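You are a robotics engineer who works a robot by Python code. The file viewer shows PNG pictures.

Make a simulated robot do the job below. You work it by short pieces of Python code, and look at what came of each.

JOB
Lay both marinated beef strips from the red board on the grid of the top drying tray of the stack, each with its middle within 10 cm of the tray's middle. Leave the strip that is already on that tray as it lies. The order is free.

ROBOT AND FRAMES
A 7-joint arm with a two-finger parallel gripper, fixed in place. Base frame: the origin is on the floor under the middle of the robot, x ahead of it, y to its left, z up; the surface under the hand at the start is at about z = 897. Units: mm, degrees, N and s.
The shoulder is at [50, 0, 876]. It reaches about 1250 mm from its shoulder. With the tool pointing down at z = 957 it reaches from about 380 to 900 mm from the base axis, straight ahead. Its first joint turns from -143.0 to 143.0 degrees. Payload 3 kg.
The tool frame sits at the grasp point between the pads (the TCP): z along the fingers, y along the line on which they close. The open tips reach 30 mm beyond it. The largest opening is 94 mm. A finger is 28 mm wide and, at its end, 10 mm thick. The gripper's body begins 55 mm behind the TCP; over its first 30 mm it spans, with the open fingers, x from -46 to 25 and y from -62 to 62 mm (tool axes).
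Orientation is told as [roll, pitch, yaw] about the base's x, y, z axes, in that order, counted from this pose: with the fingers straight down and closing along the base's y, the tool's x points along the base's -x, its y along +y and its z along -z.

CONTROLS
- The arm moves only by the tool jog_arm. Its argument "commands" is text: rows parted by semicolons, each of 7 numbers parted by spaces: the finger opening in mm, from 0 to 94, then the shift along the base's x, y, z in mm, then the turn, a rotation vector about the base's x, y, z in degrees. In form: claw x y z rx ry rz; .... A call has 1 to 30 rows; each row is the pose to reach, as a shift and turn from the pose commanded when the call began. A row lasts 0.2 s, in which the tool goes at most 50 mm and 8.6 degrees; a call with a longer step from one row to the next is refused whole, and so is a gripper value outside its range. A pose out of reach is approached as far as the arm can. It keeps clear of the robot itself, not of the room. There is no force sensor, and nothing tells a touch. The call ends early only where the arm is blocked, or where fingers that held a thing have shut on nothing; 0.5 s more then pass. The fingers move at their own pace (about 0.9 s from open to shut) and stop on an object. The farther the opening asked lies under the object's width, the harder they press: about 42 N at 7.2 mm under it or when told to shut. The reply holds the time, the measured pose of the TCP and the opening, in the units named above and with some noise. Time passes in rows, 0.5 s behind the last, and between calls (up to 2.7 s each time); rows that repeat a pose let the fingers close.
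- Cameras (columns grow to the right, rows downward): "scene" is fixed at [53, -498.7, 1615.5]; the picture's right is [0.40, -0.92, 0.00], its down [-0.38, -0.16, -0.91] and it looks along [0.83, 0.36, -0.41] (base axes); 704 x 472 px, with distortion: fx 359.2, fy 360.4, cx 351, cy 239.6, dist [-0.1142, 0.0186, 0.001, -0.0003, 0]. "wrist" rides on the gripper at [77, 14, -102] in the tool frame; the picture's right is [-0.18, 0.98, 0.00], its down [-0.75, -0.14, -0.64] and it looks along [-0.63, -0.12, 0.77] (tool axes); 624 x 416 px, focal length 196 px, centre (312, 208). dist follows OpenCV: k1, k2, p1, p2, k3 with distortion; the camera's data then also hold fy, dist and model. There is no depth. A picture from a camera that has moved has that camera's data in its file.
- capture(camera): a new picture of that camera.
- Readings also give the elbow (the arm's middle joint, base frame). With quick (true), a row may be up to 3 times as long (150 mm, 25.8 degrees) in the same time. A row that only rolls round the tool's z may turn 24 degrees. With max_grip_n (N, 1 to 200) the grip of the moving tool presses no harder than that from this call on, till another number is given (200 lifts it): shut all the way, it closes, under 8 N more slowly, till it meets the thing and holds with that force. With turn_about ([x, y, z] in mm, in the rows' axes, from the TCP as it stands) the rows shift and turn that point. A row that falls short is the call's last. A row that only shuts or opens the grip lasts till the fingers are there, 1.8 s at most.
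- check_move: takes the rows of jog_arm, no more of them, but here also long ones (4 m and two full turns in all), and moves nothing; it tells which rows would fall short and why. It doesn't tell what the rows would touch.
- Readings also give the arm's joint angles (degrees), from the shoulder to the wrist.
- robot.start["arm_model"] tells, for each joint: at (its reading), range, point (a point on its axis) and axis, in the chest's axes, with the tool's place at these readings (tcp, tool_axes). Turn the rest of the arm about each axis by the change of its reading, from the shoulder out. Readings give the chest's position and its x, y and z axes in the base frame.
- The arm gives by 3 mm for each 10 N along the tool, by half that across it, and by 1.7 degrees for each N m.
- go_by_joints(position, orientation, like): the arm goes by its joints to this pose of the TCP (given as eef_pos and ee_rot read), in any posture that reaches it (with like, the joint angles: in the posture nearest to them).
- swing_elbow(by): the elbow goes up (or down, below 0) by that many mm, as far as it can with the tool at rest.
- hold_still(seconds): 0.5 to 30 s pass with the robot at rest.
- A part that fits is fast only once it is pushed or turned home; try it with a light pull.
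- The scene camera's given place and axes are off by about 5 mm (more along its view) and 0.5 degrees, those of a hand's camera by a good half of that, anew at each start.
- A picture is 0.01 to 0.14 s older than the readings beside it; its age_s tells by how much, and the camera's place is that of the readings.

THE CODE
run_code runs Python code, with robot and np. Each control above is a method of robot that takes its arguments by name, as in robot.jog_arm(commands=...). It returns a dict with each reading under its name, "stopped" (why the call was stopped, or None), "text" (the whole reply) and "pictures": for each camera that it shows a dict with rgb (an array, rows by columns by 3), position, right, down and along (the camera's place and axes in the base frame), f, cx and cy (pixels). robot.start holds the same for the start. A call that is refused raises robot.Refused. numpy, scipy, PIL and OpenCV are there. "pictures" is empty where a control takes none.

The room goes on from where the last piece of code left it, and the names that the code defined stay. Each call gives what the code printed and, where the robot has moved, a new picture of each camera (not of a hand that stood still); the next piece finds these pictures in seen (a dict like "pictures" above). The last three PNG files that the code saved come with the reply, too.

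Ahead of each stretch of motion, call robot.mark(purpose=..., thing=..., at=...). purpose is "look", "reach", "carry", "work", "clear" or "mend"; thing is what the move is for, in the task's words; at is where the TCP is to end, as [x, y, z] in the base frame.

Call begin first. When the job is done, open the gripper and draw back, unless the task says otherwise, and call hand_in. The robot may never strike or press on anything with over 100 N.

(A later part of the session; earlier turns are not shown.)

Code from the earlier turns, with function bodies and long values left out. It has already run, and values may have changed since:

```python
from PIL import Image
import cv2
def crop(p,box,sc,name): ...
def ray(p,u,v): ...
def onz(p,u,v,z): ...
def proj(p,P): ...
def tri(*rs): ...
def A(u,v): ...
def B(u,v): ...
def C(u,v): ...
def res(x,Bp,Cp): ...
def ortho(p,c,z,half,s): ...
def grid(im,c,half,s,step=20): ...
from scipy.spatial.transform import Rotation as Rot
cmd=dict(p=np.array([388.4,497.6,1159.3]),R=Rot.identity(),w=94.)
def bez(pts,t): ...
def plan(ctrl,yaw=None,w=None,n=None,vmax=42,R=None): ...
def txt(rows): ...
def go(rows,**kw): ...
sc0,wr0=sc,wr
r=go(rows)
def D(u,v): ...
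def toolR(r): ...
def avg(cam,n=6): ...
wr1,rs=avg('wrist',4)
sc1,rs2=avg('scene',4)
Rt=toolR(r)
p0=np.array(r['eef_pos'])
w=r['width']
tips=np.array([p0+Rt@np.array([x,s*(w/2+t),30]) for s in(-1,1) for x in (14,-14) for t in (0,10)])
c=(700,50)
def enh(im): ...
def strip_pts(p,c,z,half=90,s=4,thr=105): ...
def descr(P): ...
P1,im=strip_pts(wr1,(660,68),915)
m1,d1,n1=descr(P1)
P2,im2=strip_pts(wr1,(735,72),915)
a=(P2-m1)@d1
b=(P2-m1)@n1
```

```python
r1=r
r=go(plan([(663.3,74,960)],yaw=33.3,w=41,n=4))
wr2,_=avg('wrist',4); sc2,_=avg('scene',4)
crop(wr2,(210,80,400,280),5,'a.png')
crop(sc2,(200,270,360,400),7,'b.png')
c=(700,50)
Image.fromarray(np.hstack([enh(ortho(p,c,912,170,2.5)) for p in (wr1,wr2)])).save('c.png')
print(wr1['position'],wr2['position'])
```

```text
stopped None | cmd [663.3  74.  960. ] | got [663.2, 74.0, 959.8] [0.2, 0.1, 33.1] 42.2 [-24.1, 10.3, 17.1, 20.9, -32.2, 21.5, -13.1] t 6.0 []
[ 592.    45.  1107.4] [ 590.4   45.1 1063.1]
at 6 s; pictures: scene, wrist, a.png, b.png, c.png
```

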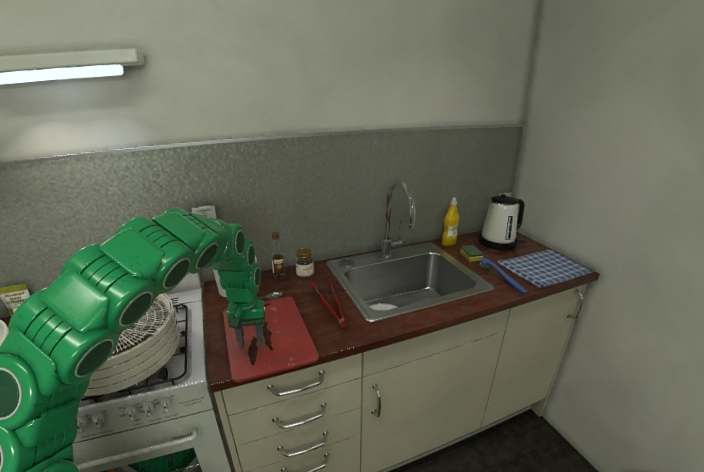

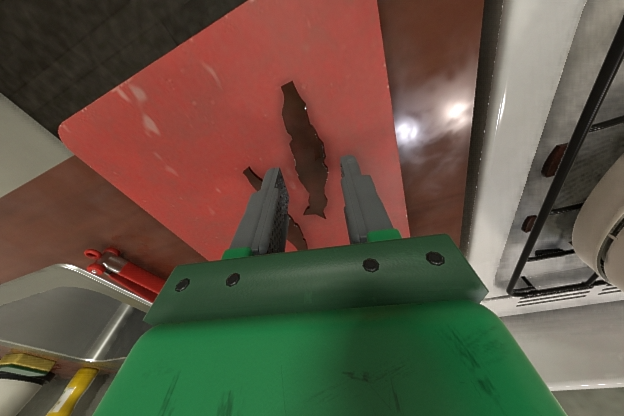

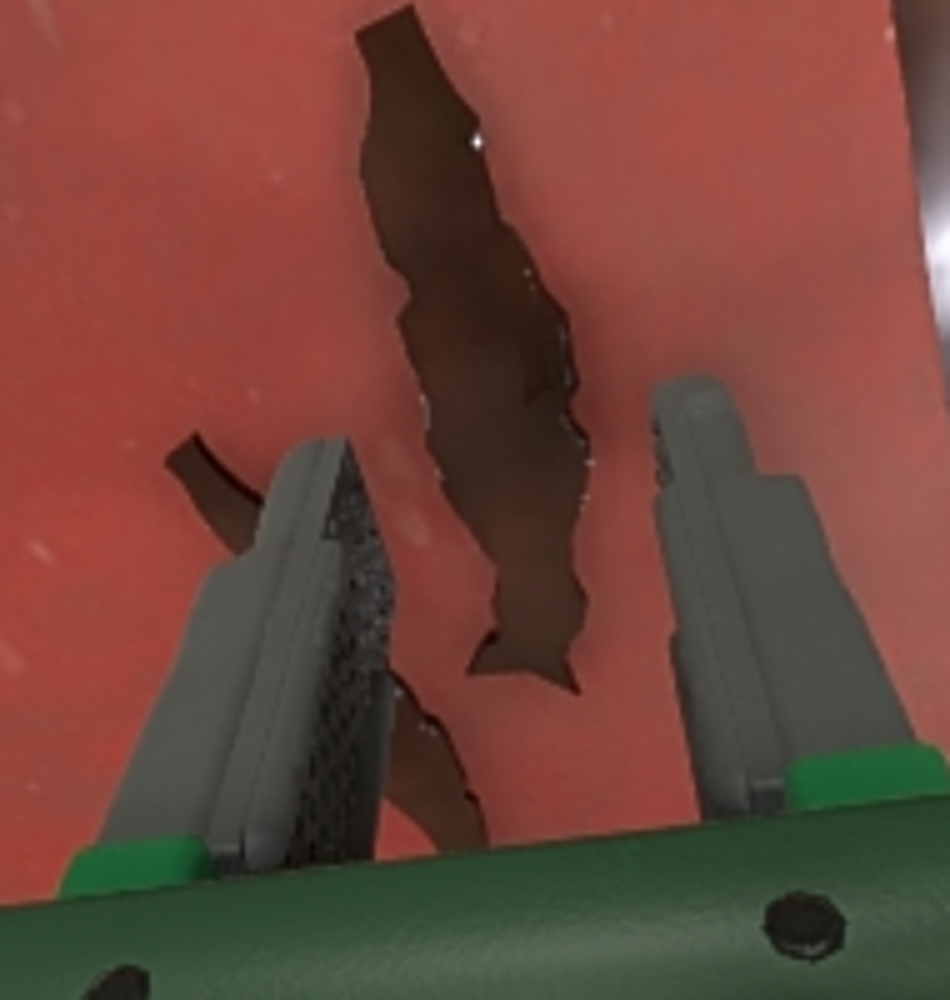

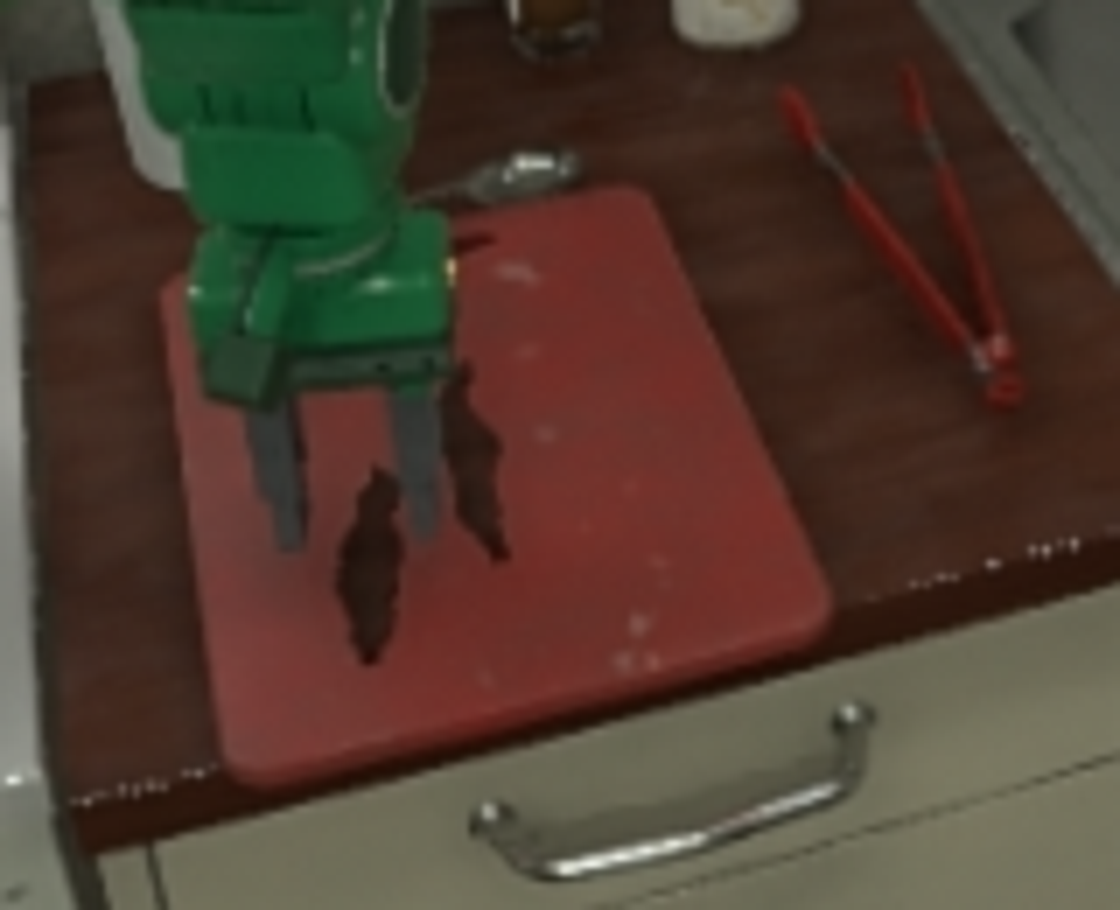

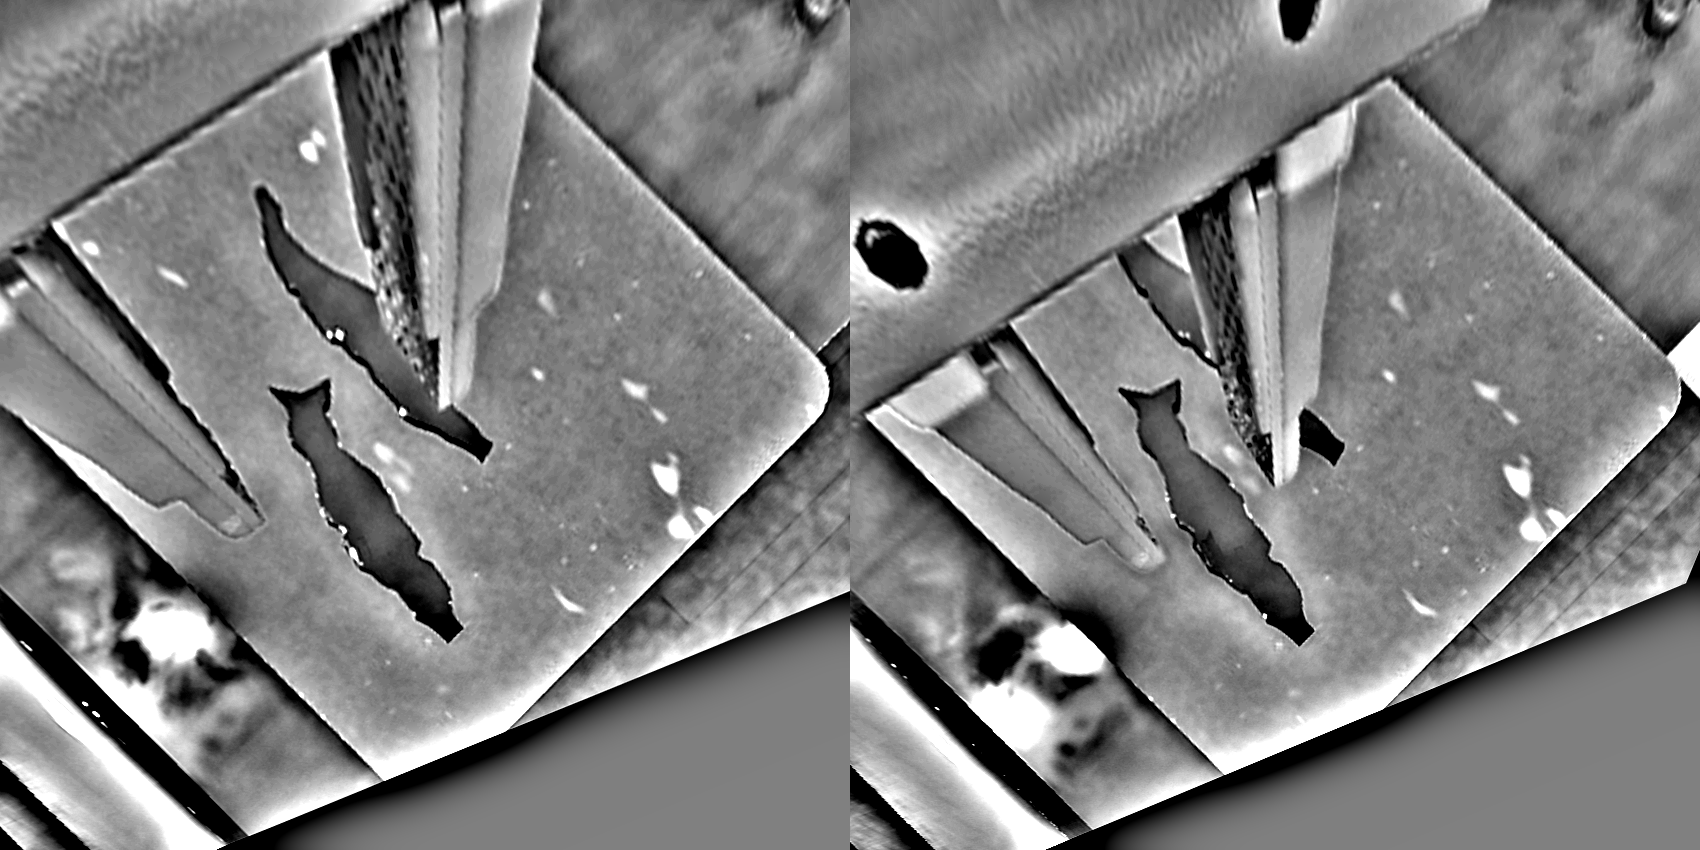

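```python
r=go(plan([(663.3,74,941.5)],n=3))
wr3,_=avg('wrist',3); sc3,_=avg('scene',3)
crop(wr3,(210,70,400,270),5,'a.png')
crop(sc3,(200,290,320,390),8,'b.png')
print(wr3['position'])
```

```text
stopped None | cmd [663.3  74.  941.5] | got [663.5, 73.8, 942.5] [0.3, 0.1, 33.1] 42.2 [-25.0, 10.6, 18.4, 21.1, -34.8, 20.9, -11.9] t 7.0 []
[ 590.2   44.4 1045.5]
at 7 s; pictures: scene, wrist, a.png, b.png
```

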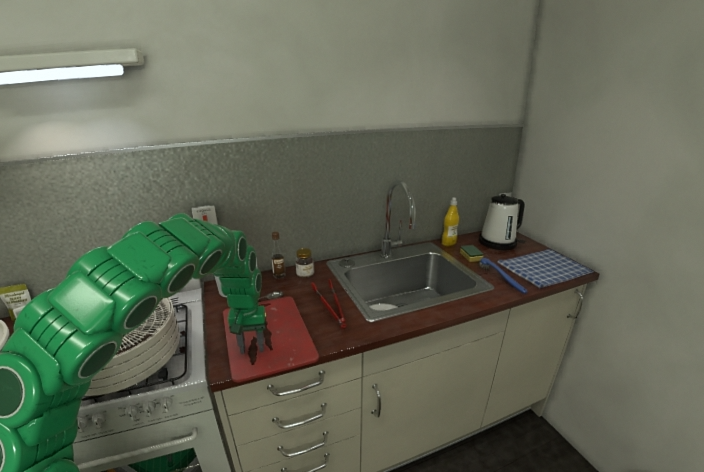

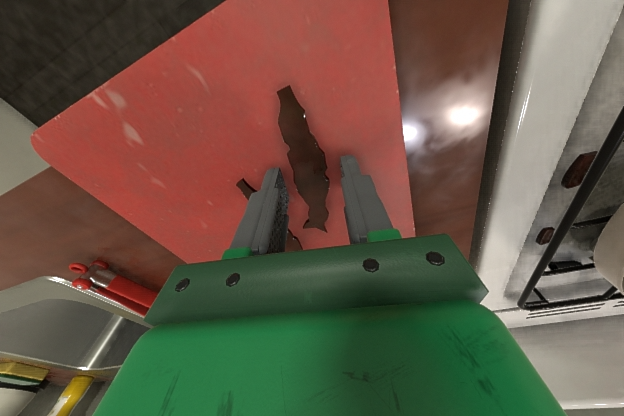

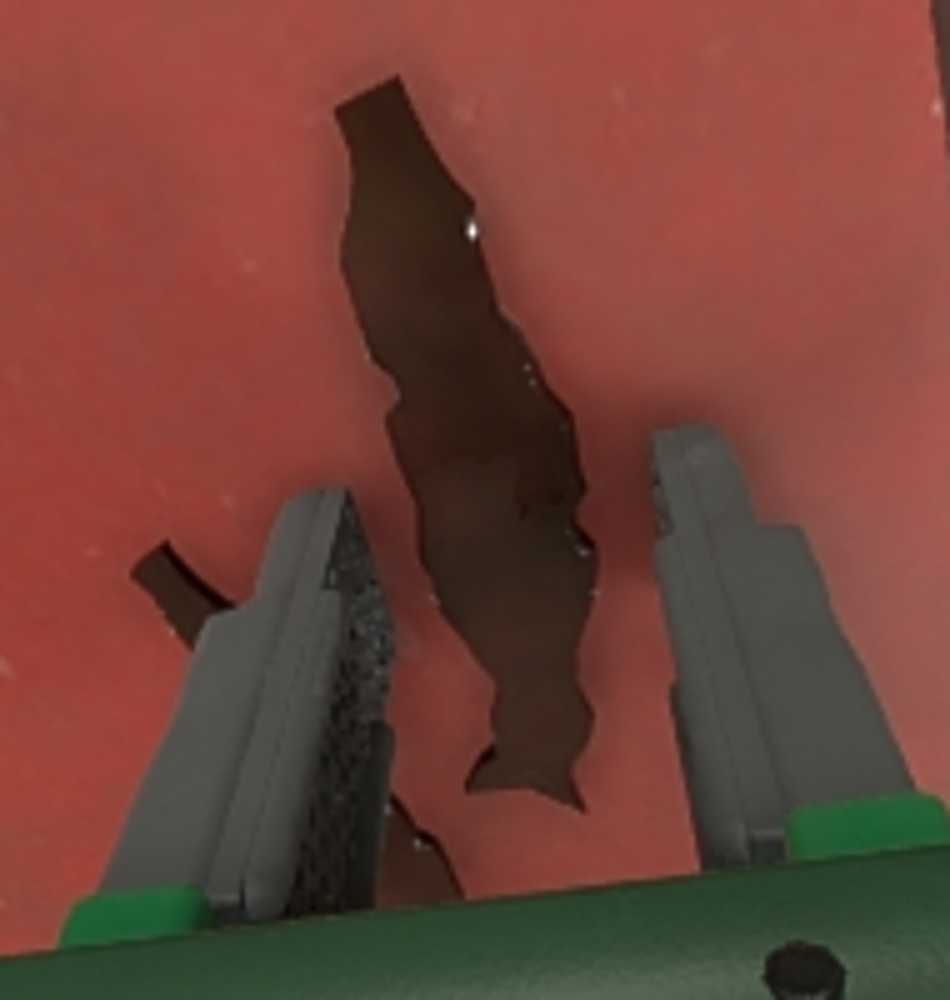

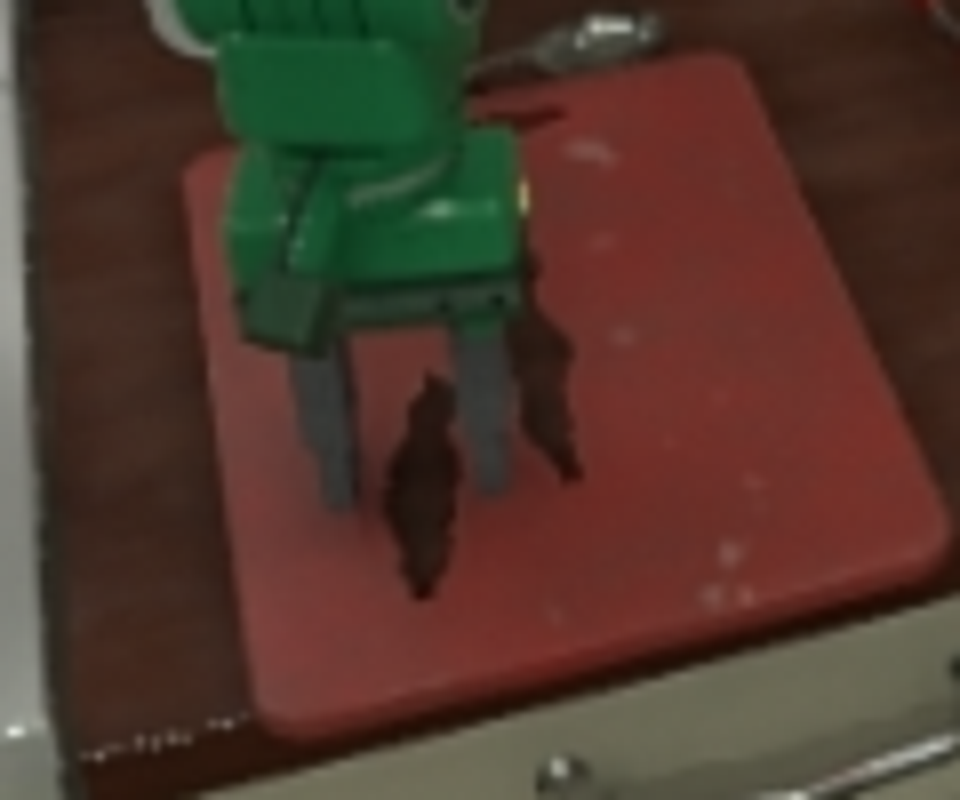

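```python
def simfit(pa,pb,c,z,half,s,pts,win=22,srch=12):
    a=enh(ortho(pa,c,z,half,s)).astype(np.float32);b=enh(ortho(pb,c,z,half,s)).astype(np.float32)
    U=[];V=[]
    for (u,v) in pts:
        t=a[v-win:v+win+1,u-win:u+win+1];S=b[v-win-srch:v+win+srch+1,u-win-srch:u+win+srch+1]
        m=cv2.matchTemplate(S,t,cv2.TM_CCOEFF_NORMED);_,mx,_,(i,j)=cv2.minMaxLoc(m)
        if mx<.55 or i in(0,2*srch) or j in (0,2*srch): continue
        di=.5*(m[j,i-1]-m[j,i+1])/(m[j,i-1]-2*m[j,i]+m[j,i+1]);dj=.5*(m[j-1,i]-m[j+1,i])/(m[j-1,i]-2*m[j,i]+m[j+1,i])
        U.append(u+1j*v);V.append(u+i-srch+di+1j*(v+j-srch+dj))
    U=np.array(U);V=np.array(V);k=np.linalg.lstsq(np.stack([U-U.mean(),np.ones(len(U))],1),V,rcond=None)[0]
    return abs(k[0]),len(U),np.abs(k[0]*(U-U.mean())+k[1]-V).mean()
pts=[(546,300),(538,374),(640,395),(665,475),(568,600),(593,547),(476,575),(445,700),(388,662),(635,284),(700,273),(748,336)]
k12=simfit(wr1,wr2,(700,50),912,170,2.5,pts);k13=simfit(wr1,wr3,(700,50),912,170,2.5,pts)
print(k12,k13)
h=[p['position'][2]-912 for p in(wr1,wr2,wr3)]
q2=h[1]/h[0]/k12[0];q3=h[2]/h[0]/k13[0]
H=45/(1-q2);print(H,H*q2,H*q3,H*(q2-q3))
```

```text
(np.float64(1.0055640483932216), 12, np.float64(0.282974170367485)) (np.float64(1.0161897099583654), 12, np.float64(0.3874200655654631))
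194.81091022230027 149.81091022230027 130.97704528921327 18.833864933087007
at 7 s; pictures: none, as the robot has not moved
```

```python
# common orientation, positions from commanded heights
c=(720,-20)
def enh2(im):
    g=im.astype(float).mean(2); g=cv2.GaussianBlur(g,(0,0),1)-cv2.GaussianBlur(g,(0,0),12); return np.clip(128+g*20,0,255).astype(np.uint8)
Image.fromarray(np.hstack([enh2(ortho(p,c,900,280,1.5)) for p in (wr1,wr3)])).save('c.png')
crop(wr3,(255,140,375,230),10,'a.png')
crop(sc1,(225,345,335,395),12,'b.png')
```

```text
at 7 s; pictures: c.png, a.png, b.png
```

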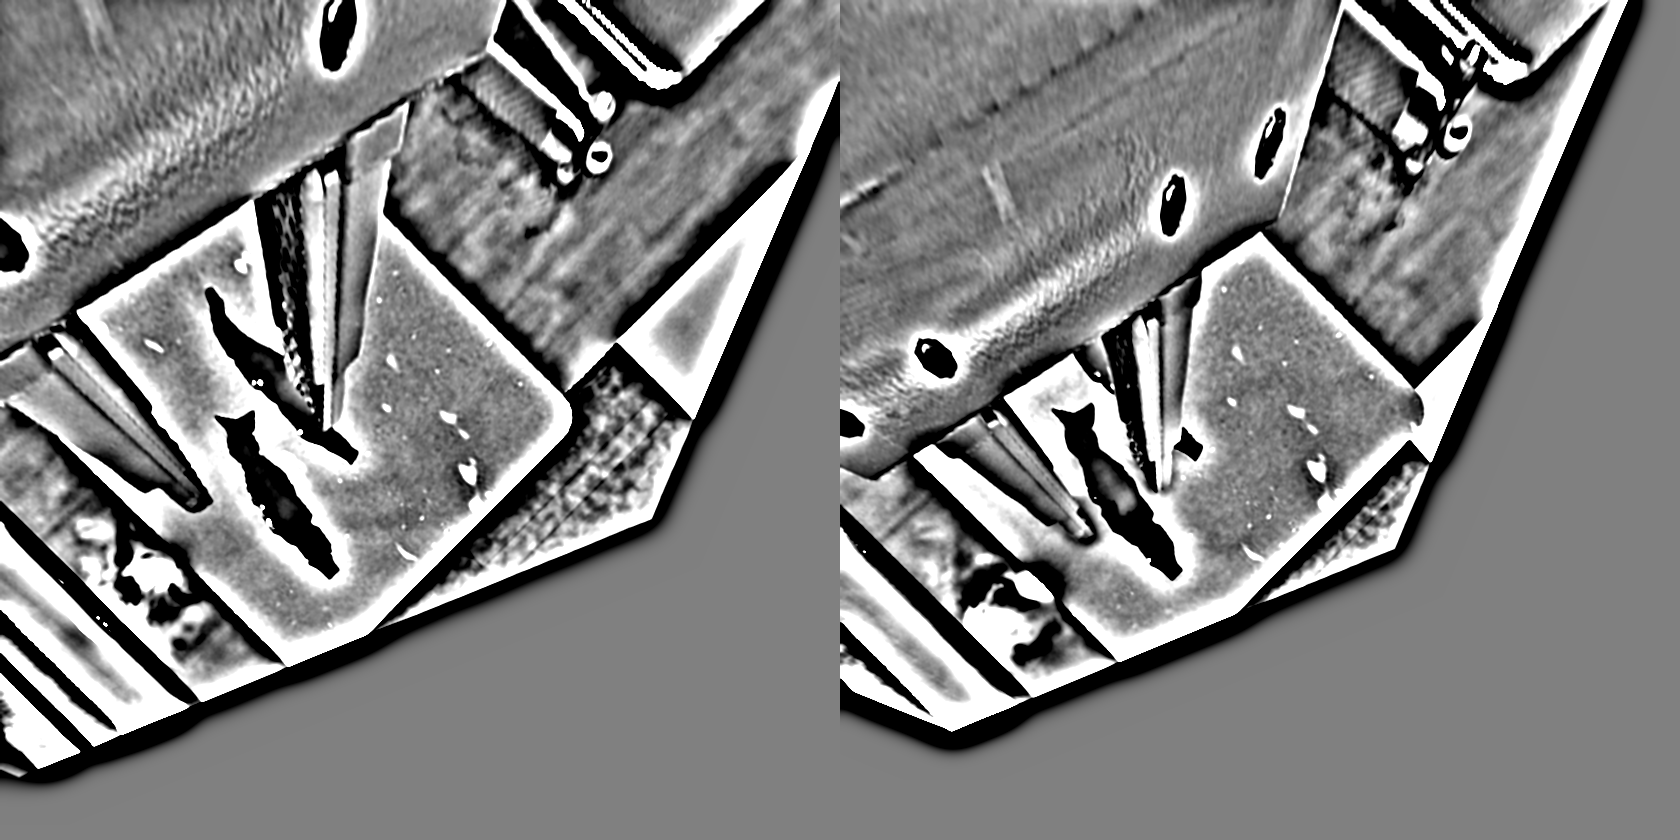

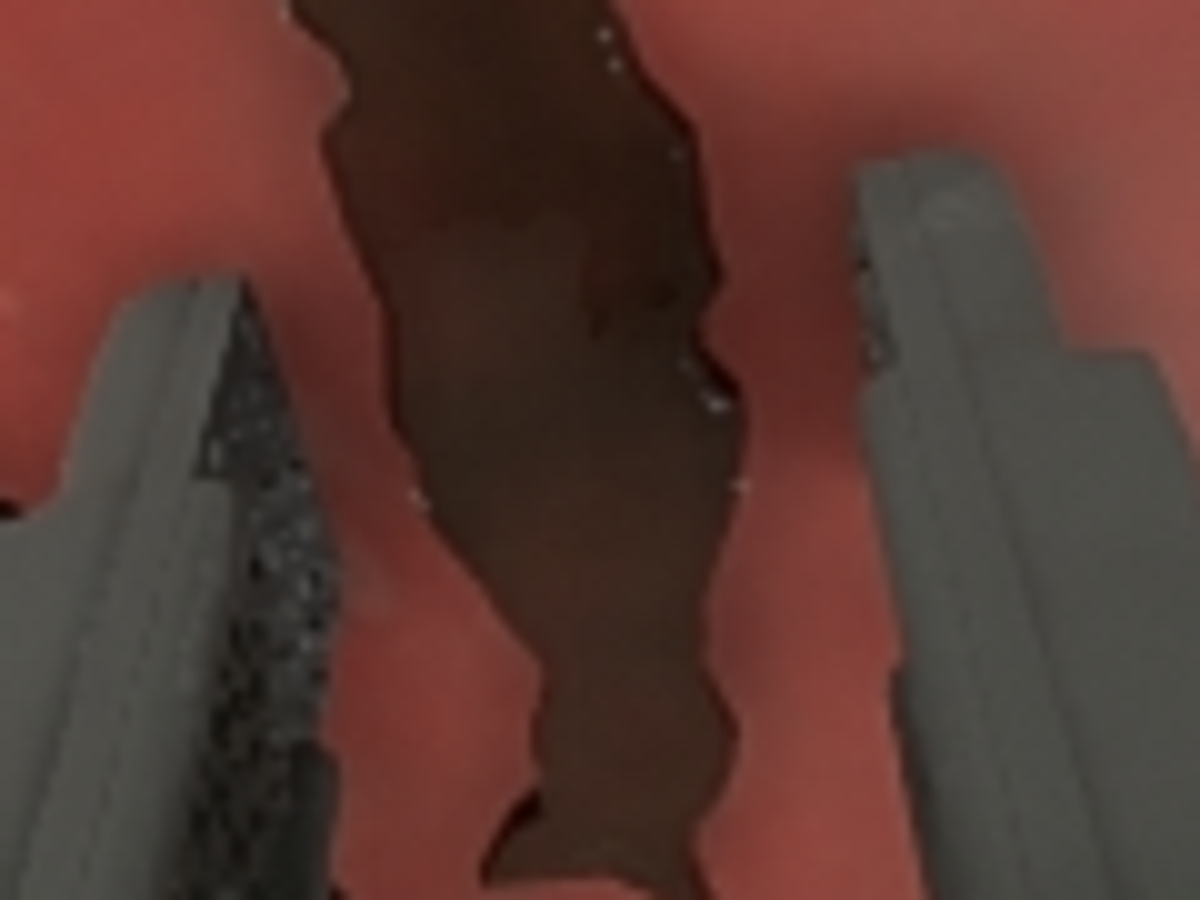

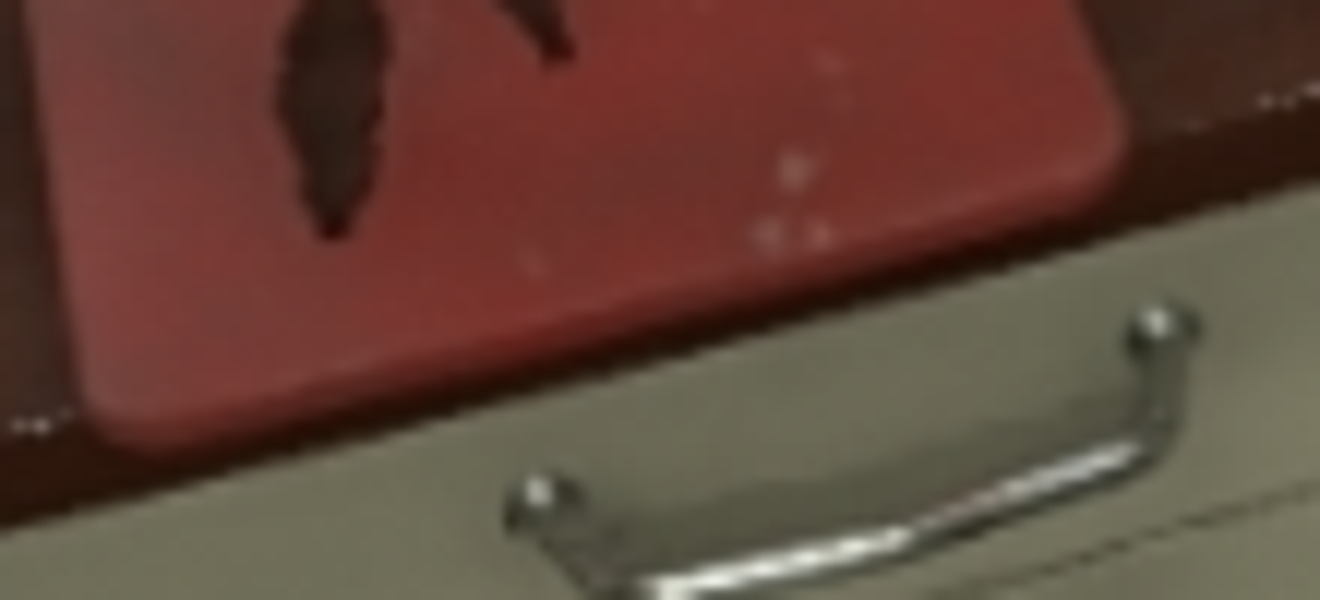

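```python
r=go([[38,0,0,-1.5,0,0,0],[35,0,0,-2.5,0,0,0]],max_grip_n=10)
wr4,_=avg('wrist',3)
k14=simfit(wr1,wr4,(700,50),912,170,2.5,pts)
q4=(wr4['position'][2]-912)/h[0]/k14[0];print(wr4['position'],k14,H*q3,H*q4)
crop(wr4,(255,140,375,230),10,'a.png')
```

```text
stopped None | cmd [663.3  74.  939. ] | got [663.2, 73.7, 941.5] [0.2, 0.1, 33.1] 36.8 [-24.9, 10.7, 18.4, 21.1, -34.8, 20.9, -11.9] t 7.6 []
[ 591.6   44.1 1043. ] (np.float64(1.004093445083225), 12, np.float64(0.348197578895926)) 130.97704528921327 130.07261751959234
at 8 s; pictures: scene, wrist, a.png
```

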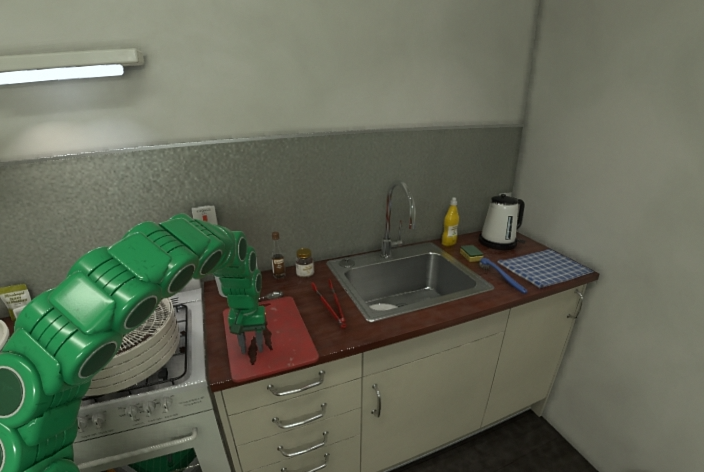

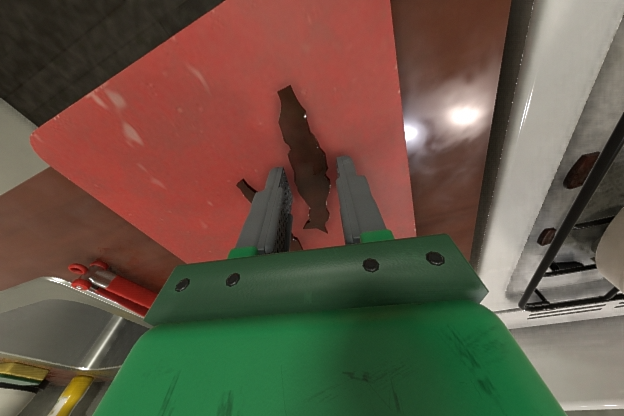

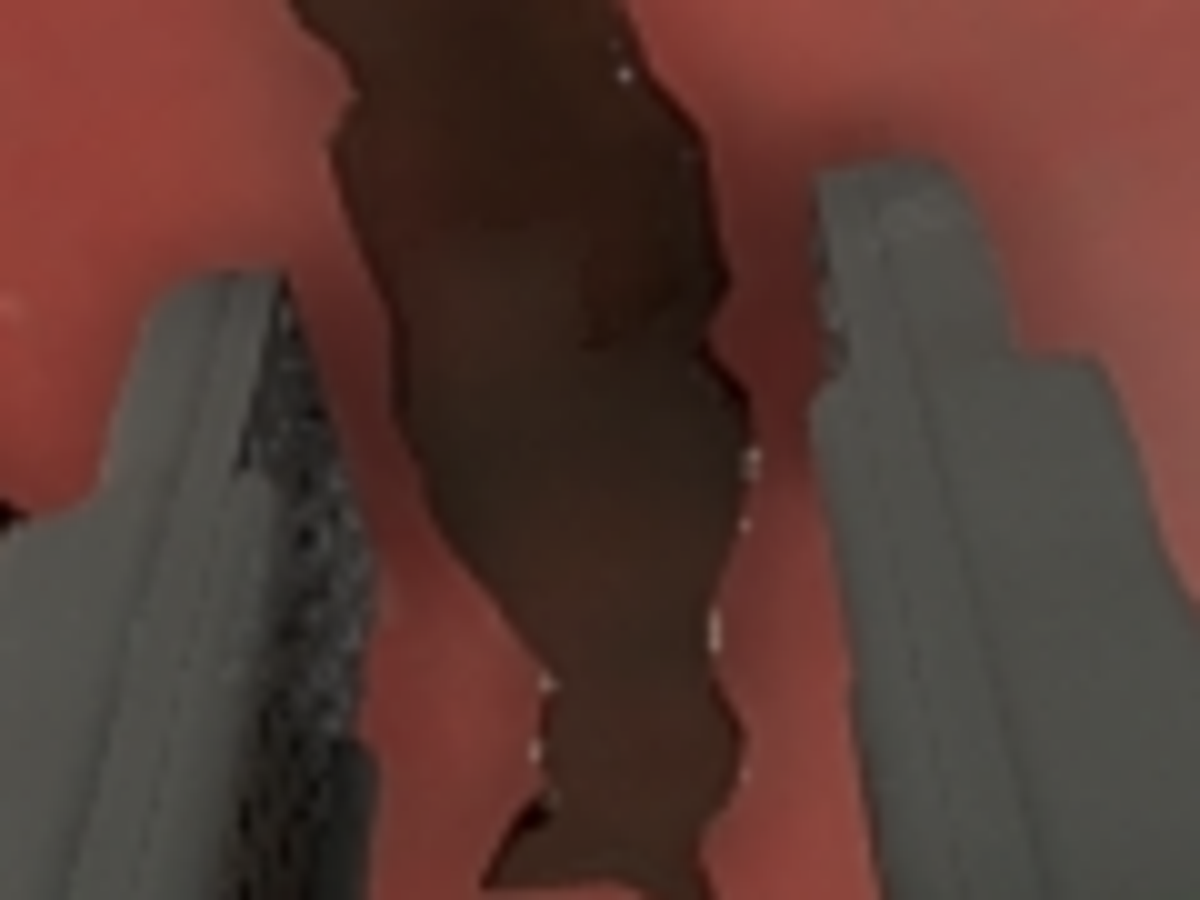

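```python
r=go([[30,0,0,3,0,0,0],[0,0,0,3,0,0,0]],max_grip_n=8)
wr5,_=avg('wrist',3)
crop(wr5,(210,70,400,270),5,'a.png')
```

```text
stopped None | cmd [663.3  74.  942. ] | got [664.2, 72.5, 944.4] [0.1, 0.1, 33.4] 0.7 [-24.9, 10.6, 18.3, 21.1, -34.8, 21.0, -12.4] t 10.1 []
at 10 s; pictures: scene, wrist, a.png
```

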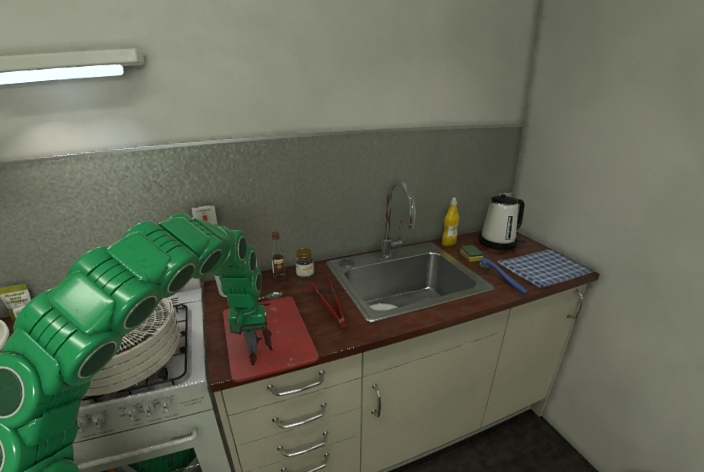

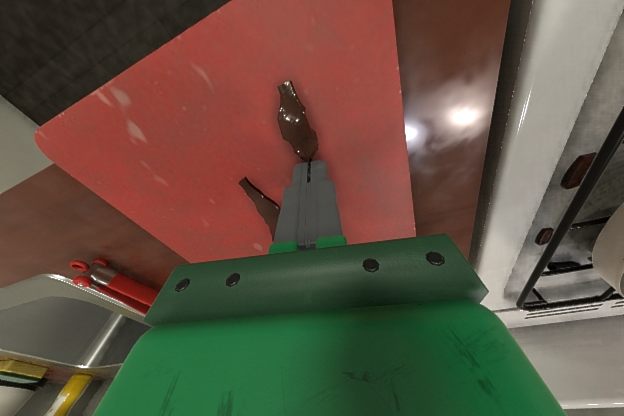

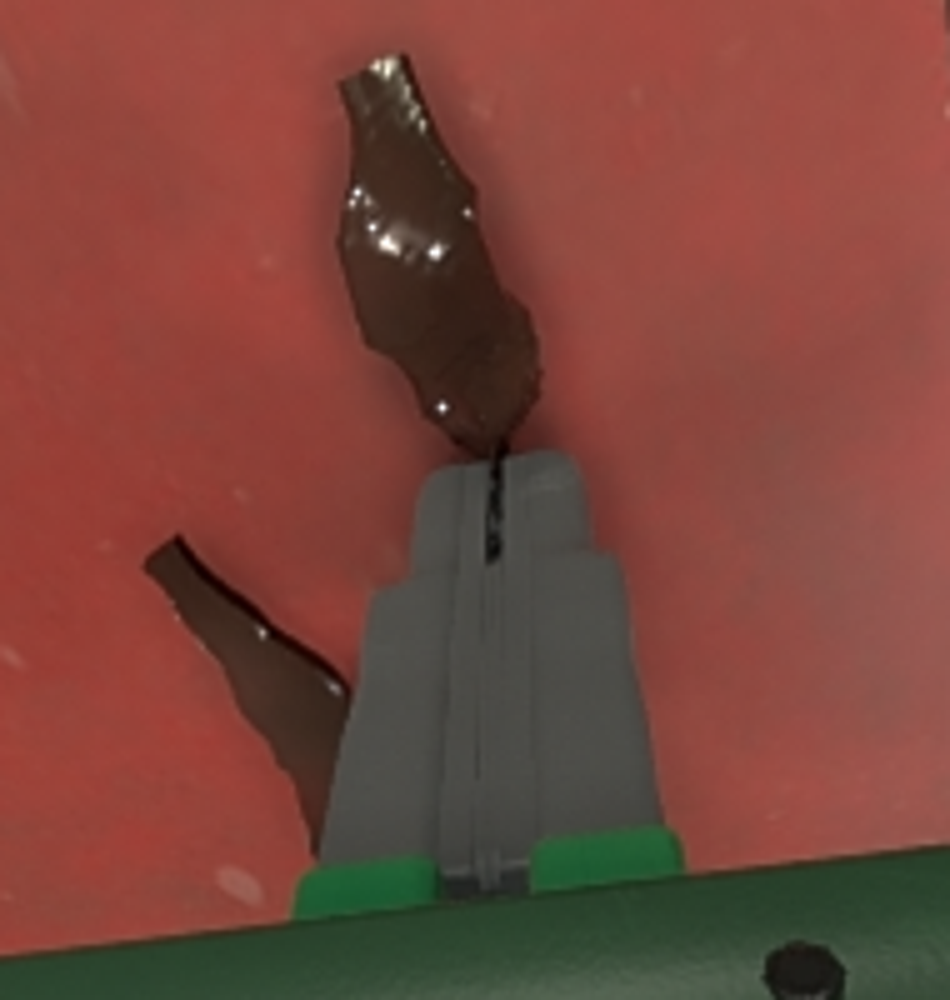

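```python
robot.mark(purpose='carry',thing='first marinated beef strip',at=[435,462,1052])
r=go(plan([(663.3,74,975)],n=4))
wr6,_=avg('wrist',3);sc6,_=avg('scene',3)
crop(wr6,(210,70,400,270),5,'a.png')
crop(sc6,(200,290,320,390),8,'b.png')
```

```text
stopped None | cmd [663.3  74.  975. ] | got [664.5, 72.9, 977.2] [0.1, 0.2, 33.5] 0.7 [-25.7, 9.9, 18.2, 20.4, -33.9, 22.4, -13.3] t 11.3 []
at 15 s; pictures: scene, wrist, a.png, b.png
```

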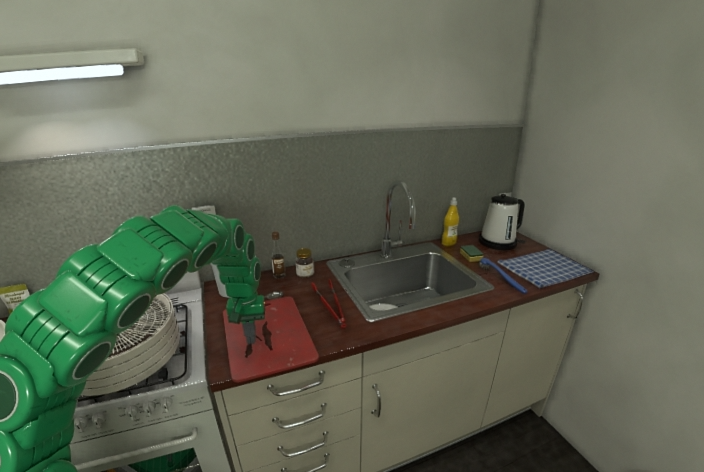

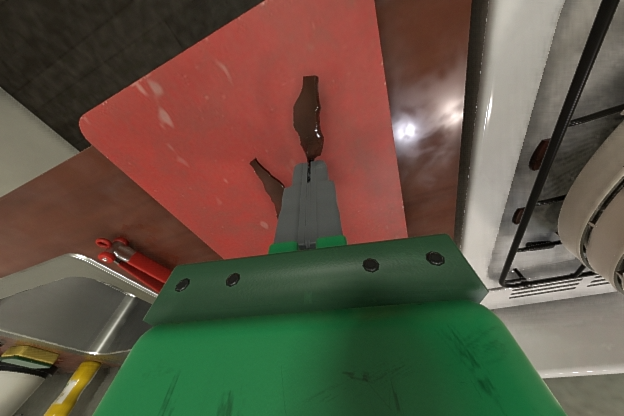

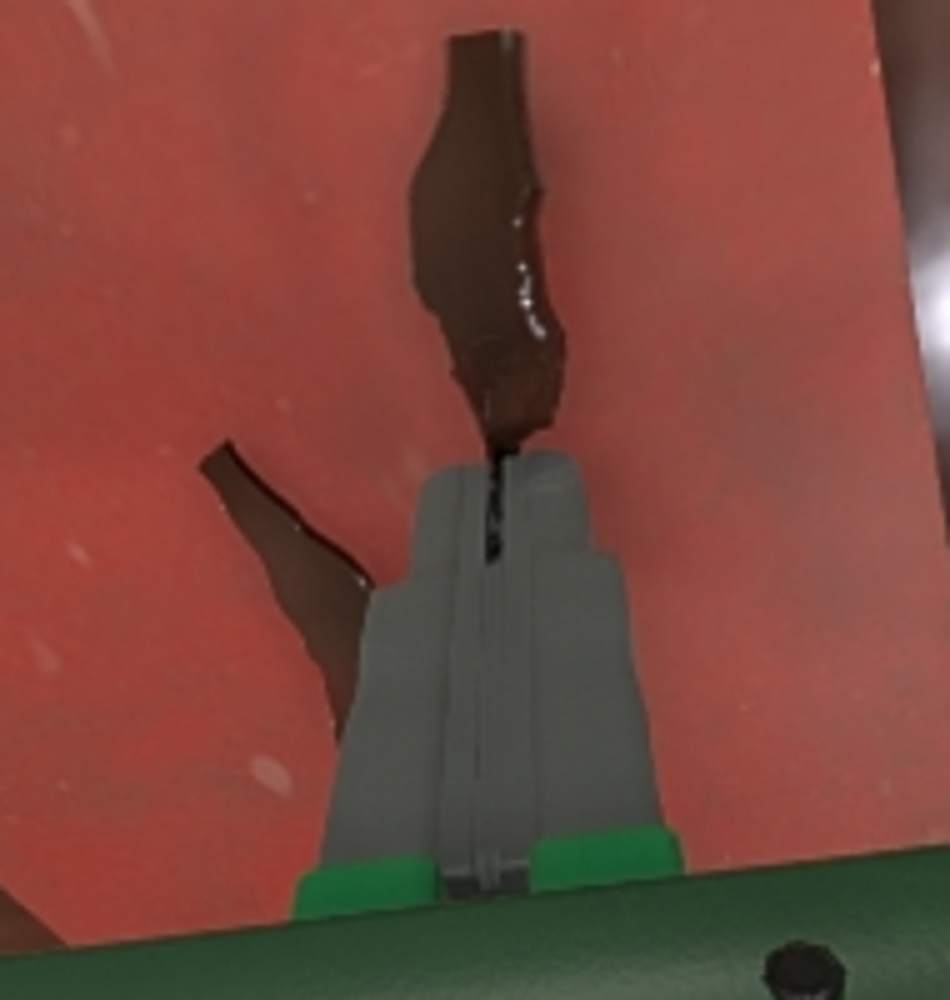

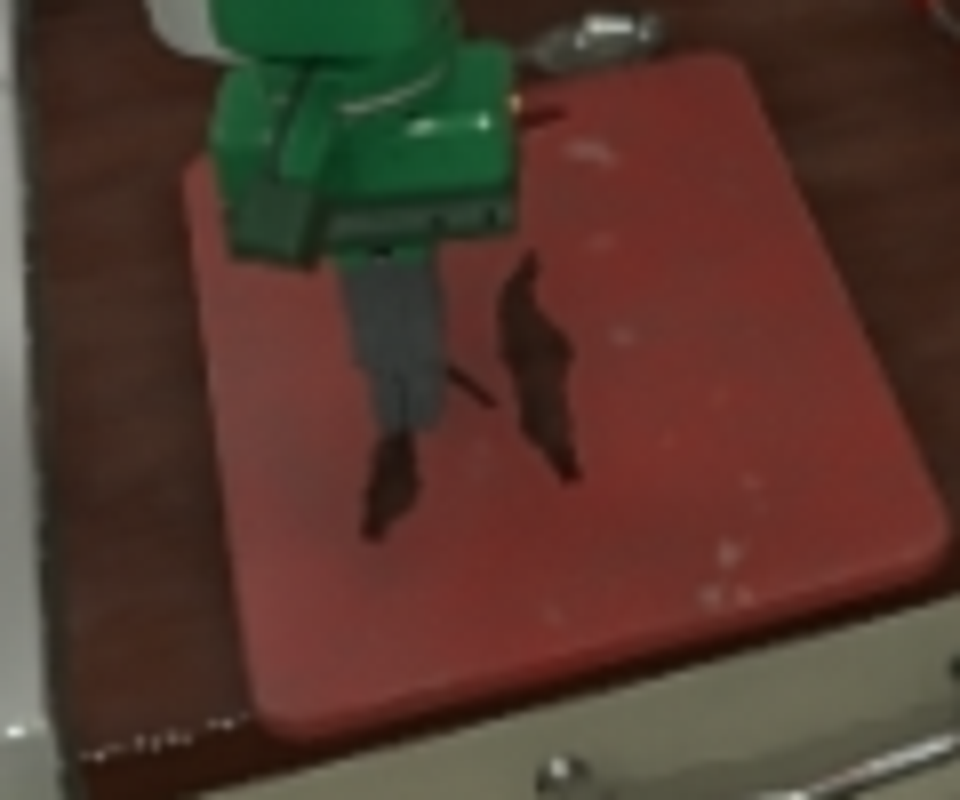

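```python
cmd['p']=np.array([664.4,72.8,977.3])
robot.mark(purpose='carry',thing='first marinated beef strip',at=[523,357,1051])
rows=plan([(664,75,1150),(590,220,1150),(523,357,1150),(523,357,1092)],yaw=45,vmax=38)
print(np.array(rows)[:,1:4]+cmd['p'])
r=go(rows)
```

```text
[[ 664.4   72.9  981.6]
 [ 664.1   73.5  993.6]
 [ 663.    75.8 1012.3]
 [ 660.2   81.4 1036. ]
 [ 654.6   92.8 1062.4]
 [ 645.2  111.5 1087.7]
 [ 632.4  137.1 1108.5]
 [ 617.2  167.5 1123.4]
 [ 600.9  200.  1132.6]
 [ 584.4  233.  1137.2]
 [ 568.6  264.8 1137.9]
 [ 554.   294.1 1135.2]
 [ 541.3  319.8 1129.1]
 [ 531.3  340.1 1119.7]
 [ 525.1  352.7 1107.4]
 [ 523.1  356.7 1096.2]
 [ 523.   357.  1092. ]]
stopped None | cmd [ 523.  357. 1092.] | got [522.5, 357.5, 1092.7] [-0.1, 0.2, 45.0] 0.7 [-47.6, 7.9, 8.7, 19.4, -16.4, 26.1, -0.9] t 19.2 []
at 20 s; pictures: scene, wrist
```

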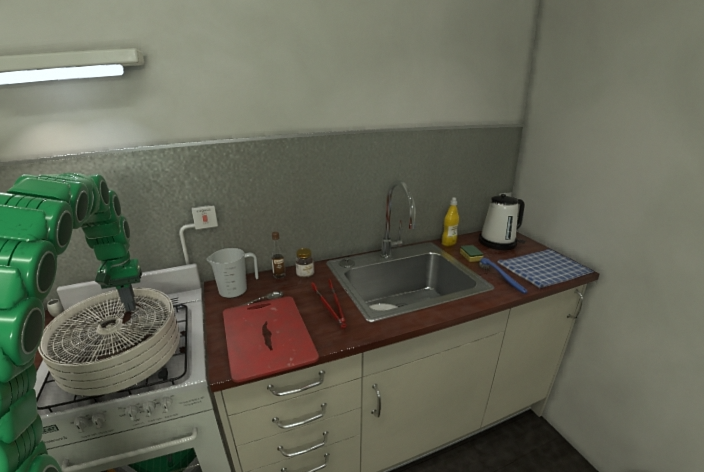

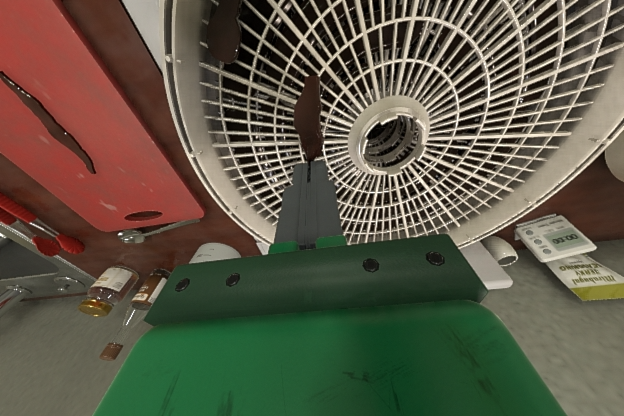

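```python
wr7,sc7=seen['wrist'],seen['scene']
c=(475,405)
Image.fromarray(np.hstack([grid(ortho(p,c,1018,170,2.5),c,170,2.5) for p in (wr0,wr7)])).save('a.png')
crop(sc7,(80,270,180,350),10,'b.png')
# ring radii in each view
from scipy.optimize import minimize
from scipy.ndimage import map_coordinates
def prof(p,cx,cy,z,angs,rad):
    R,T=np.meshgrid(rad,np.radians(angs))
    P=np.stack([cx+R*np.cos(T),cy+R*np.sin(T),np.full_like(R,z)],-1).reshape(-1,3)
    uv=proj(p,P);g=p['rgb'].astype(float).mean(2)
    return map_coordinates(g,[uv[:,1],uv[:,0]],order=1).reshape(R.shape).mean(0)
rad=np.arange(45,150,.25)
from scipy.signal import find_peaks
from scipy.ndimage import gaussian_filter1d as gf
for p,angs in ((wr0,np.arange(20,250,.5)),(wr7,np.r_[np.arange(60,170,.5),np.arange(-85,-40,.5)])):
    def cost(x):
        q=prof(p,x[0],x[1],1018,angs,rad);return -np.std(q-gf(q,20))
    best=min(((cost((x,y)),x,y) for x in range(468,483,2) for y in range(398,413,2)))
    o=minimize(cost,best[1:],method='Nelder-Mead',options=dict(initial_simplex=np.array(best[1:])+np.array([[0,0],[1,0],[0,1]]),xatol=.05))
    q=prof(p,*o.x,1018,angs,rad);print(o.x,rad[find_peaks(q,prominence=20)[0]],p['position'])
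```

```text
[476.2 405.5] [ 57.2  78.8 100.2 122.  143.5] [ 310.9  512.7 1262.2]
[474.  408.4] [ 58.   79.8 101.8 124.  146. ] [ 457.6  315.  1194.8]
at 20 s; pictures: a.png, b.png
```

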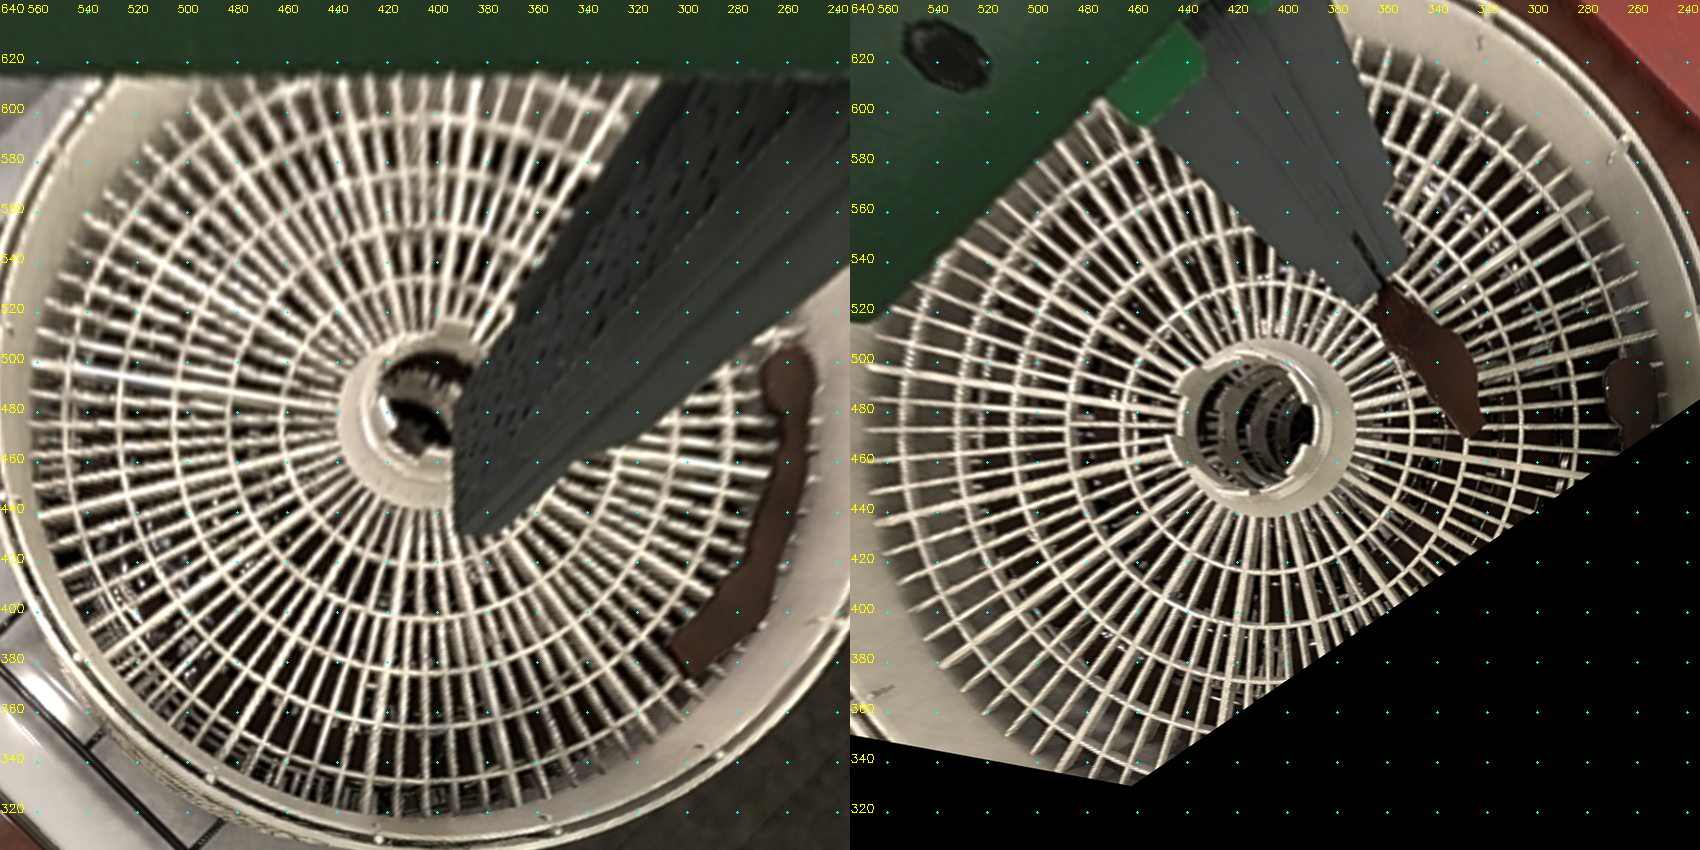

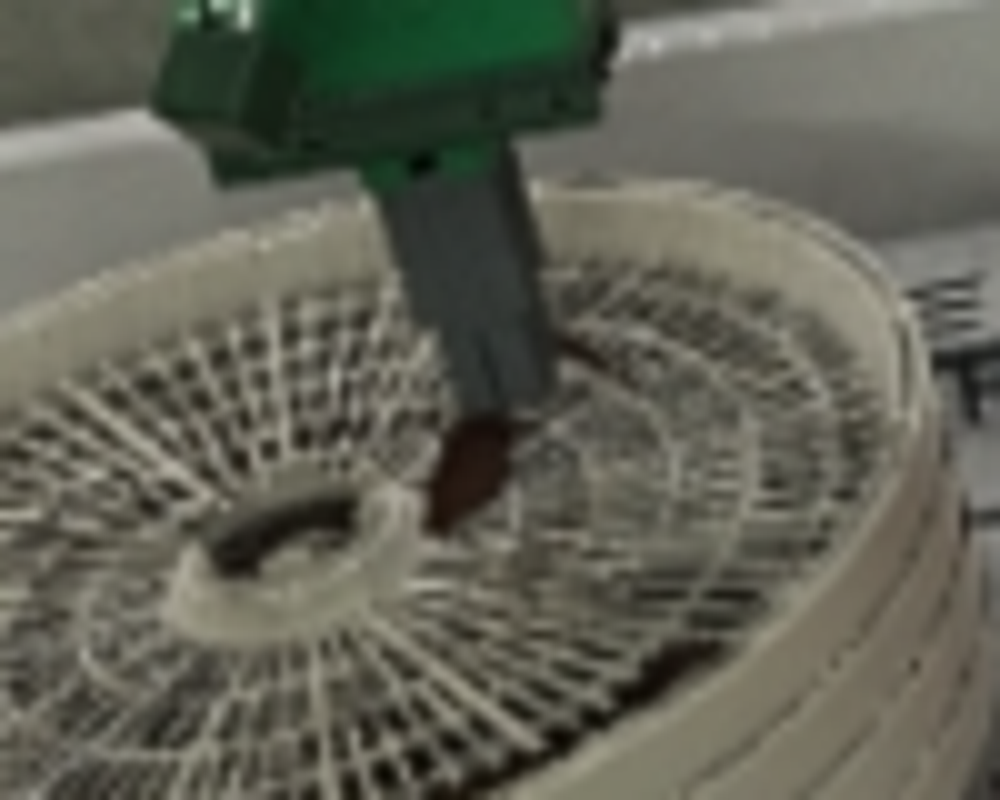

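```python
print('held near tip',tri(ray(sc7,80+43.5-.45,270+53.2-.45),ray(wr7,312,75)))
r=go(plan([(523,357,1059)],n=4))
```

```text
held near tip (array([ 468.6,  322.2, 1061.5]), [0.2, 0.2])
stopped None | cmd [ 523.  357. 1059.] | got [521.6, 357.9, 1057.8] [-0.1, 0.2, 45.0] 0.7 [-46.7, 8.3, 8.6, 20.6, -16.5, 24.2, -0.5] t 24.1 []
at 24 s; pictures: scene, wrist
```

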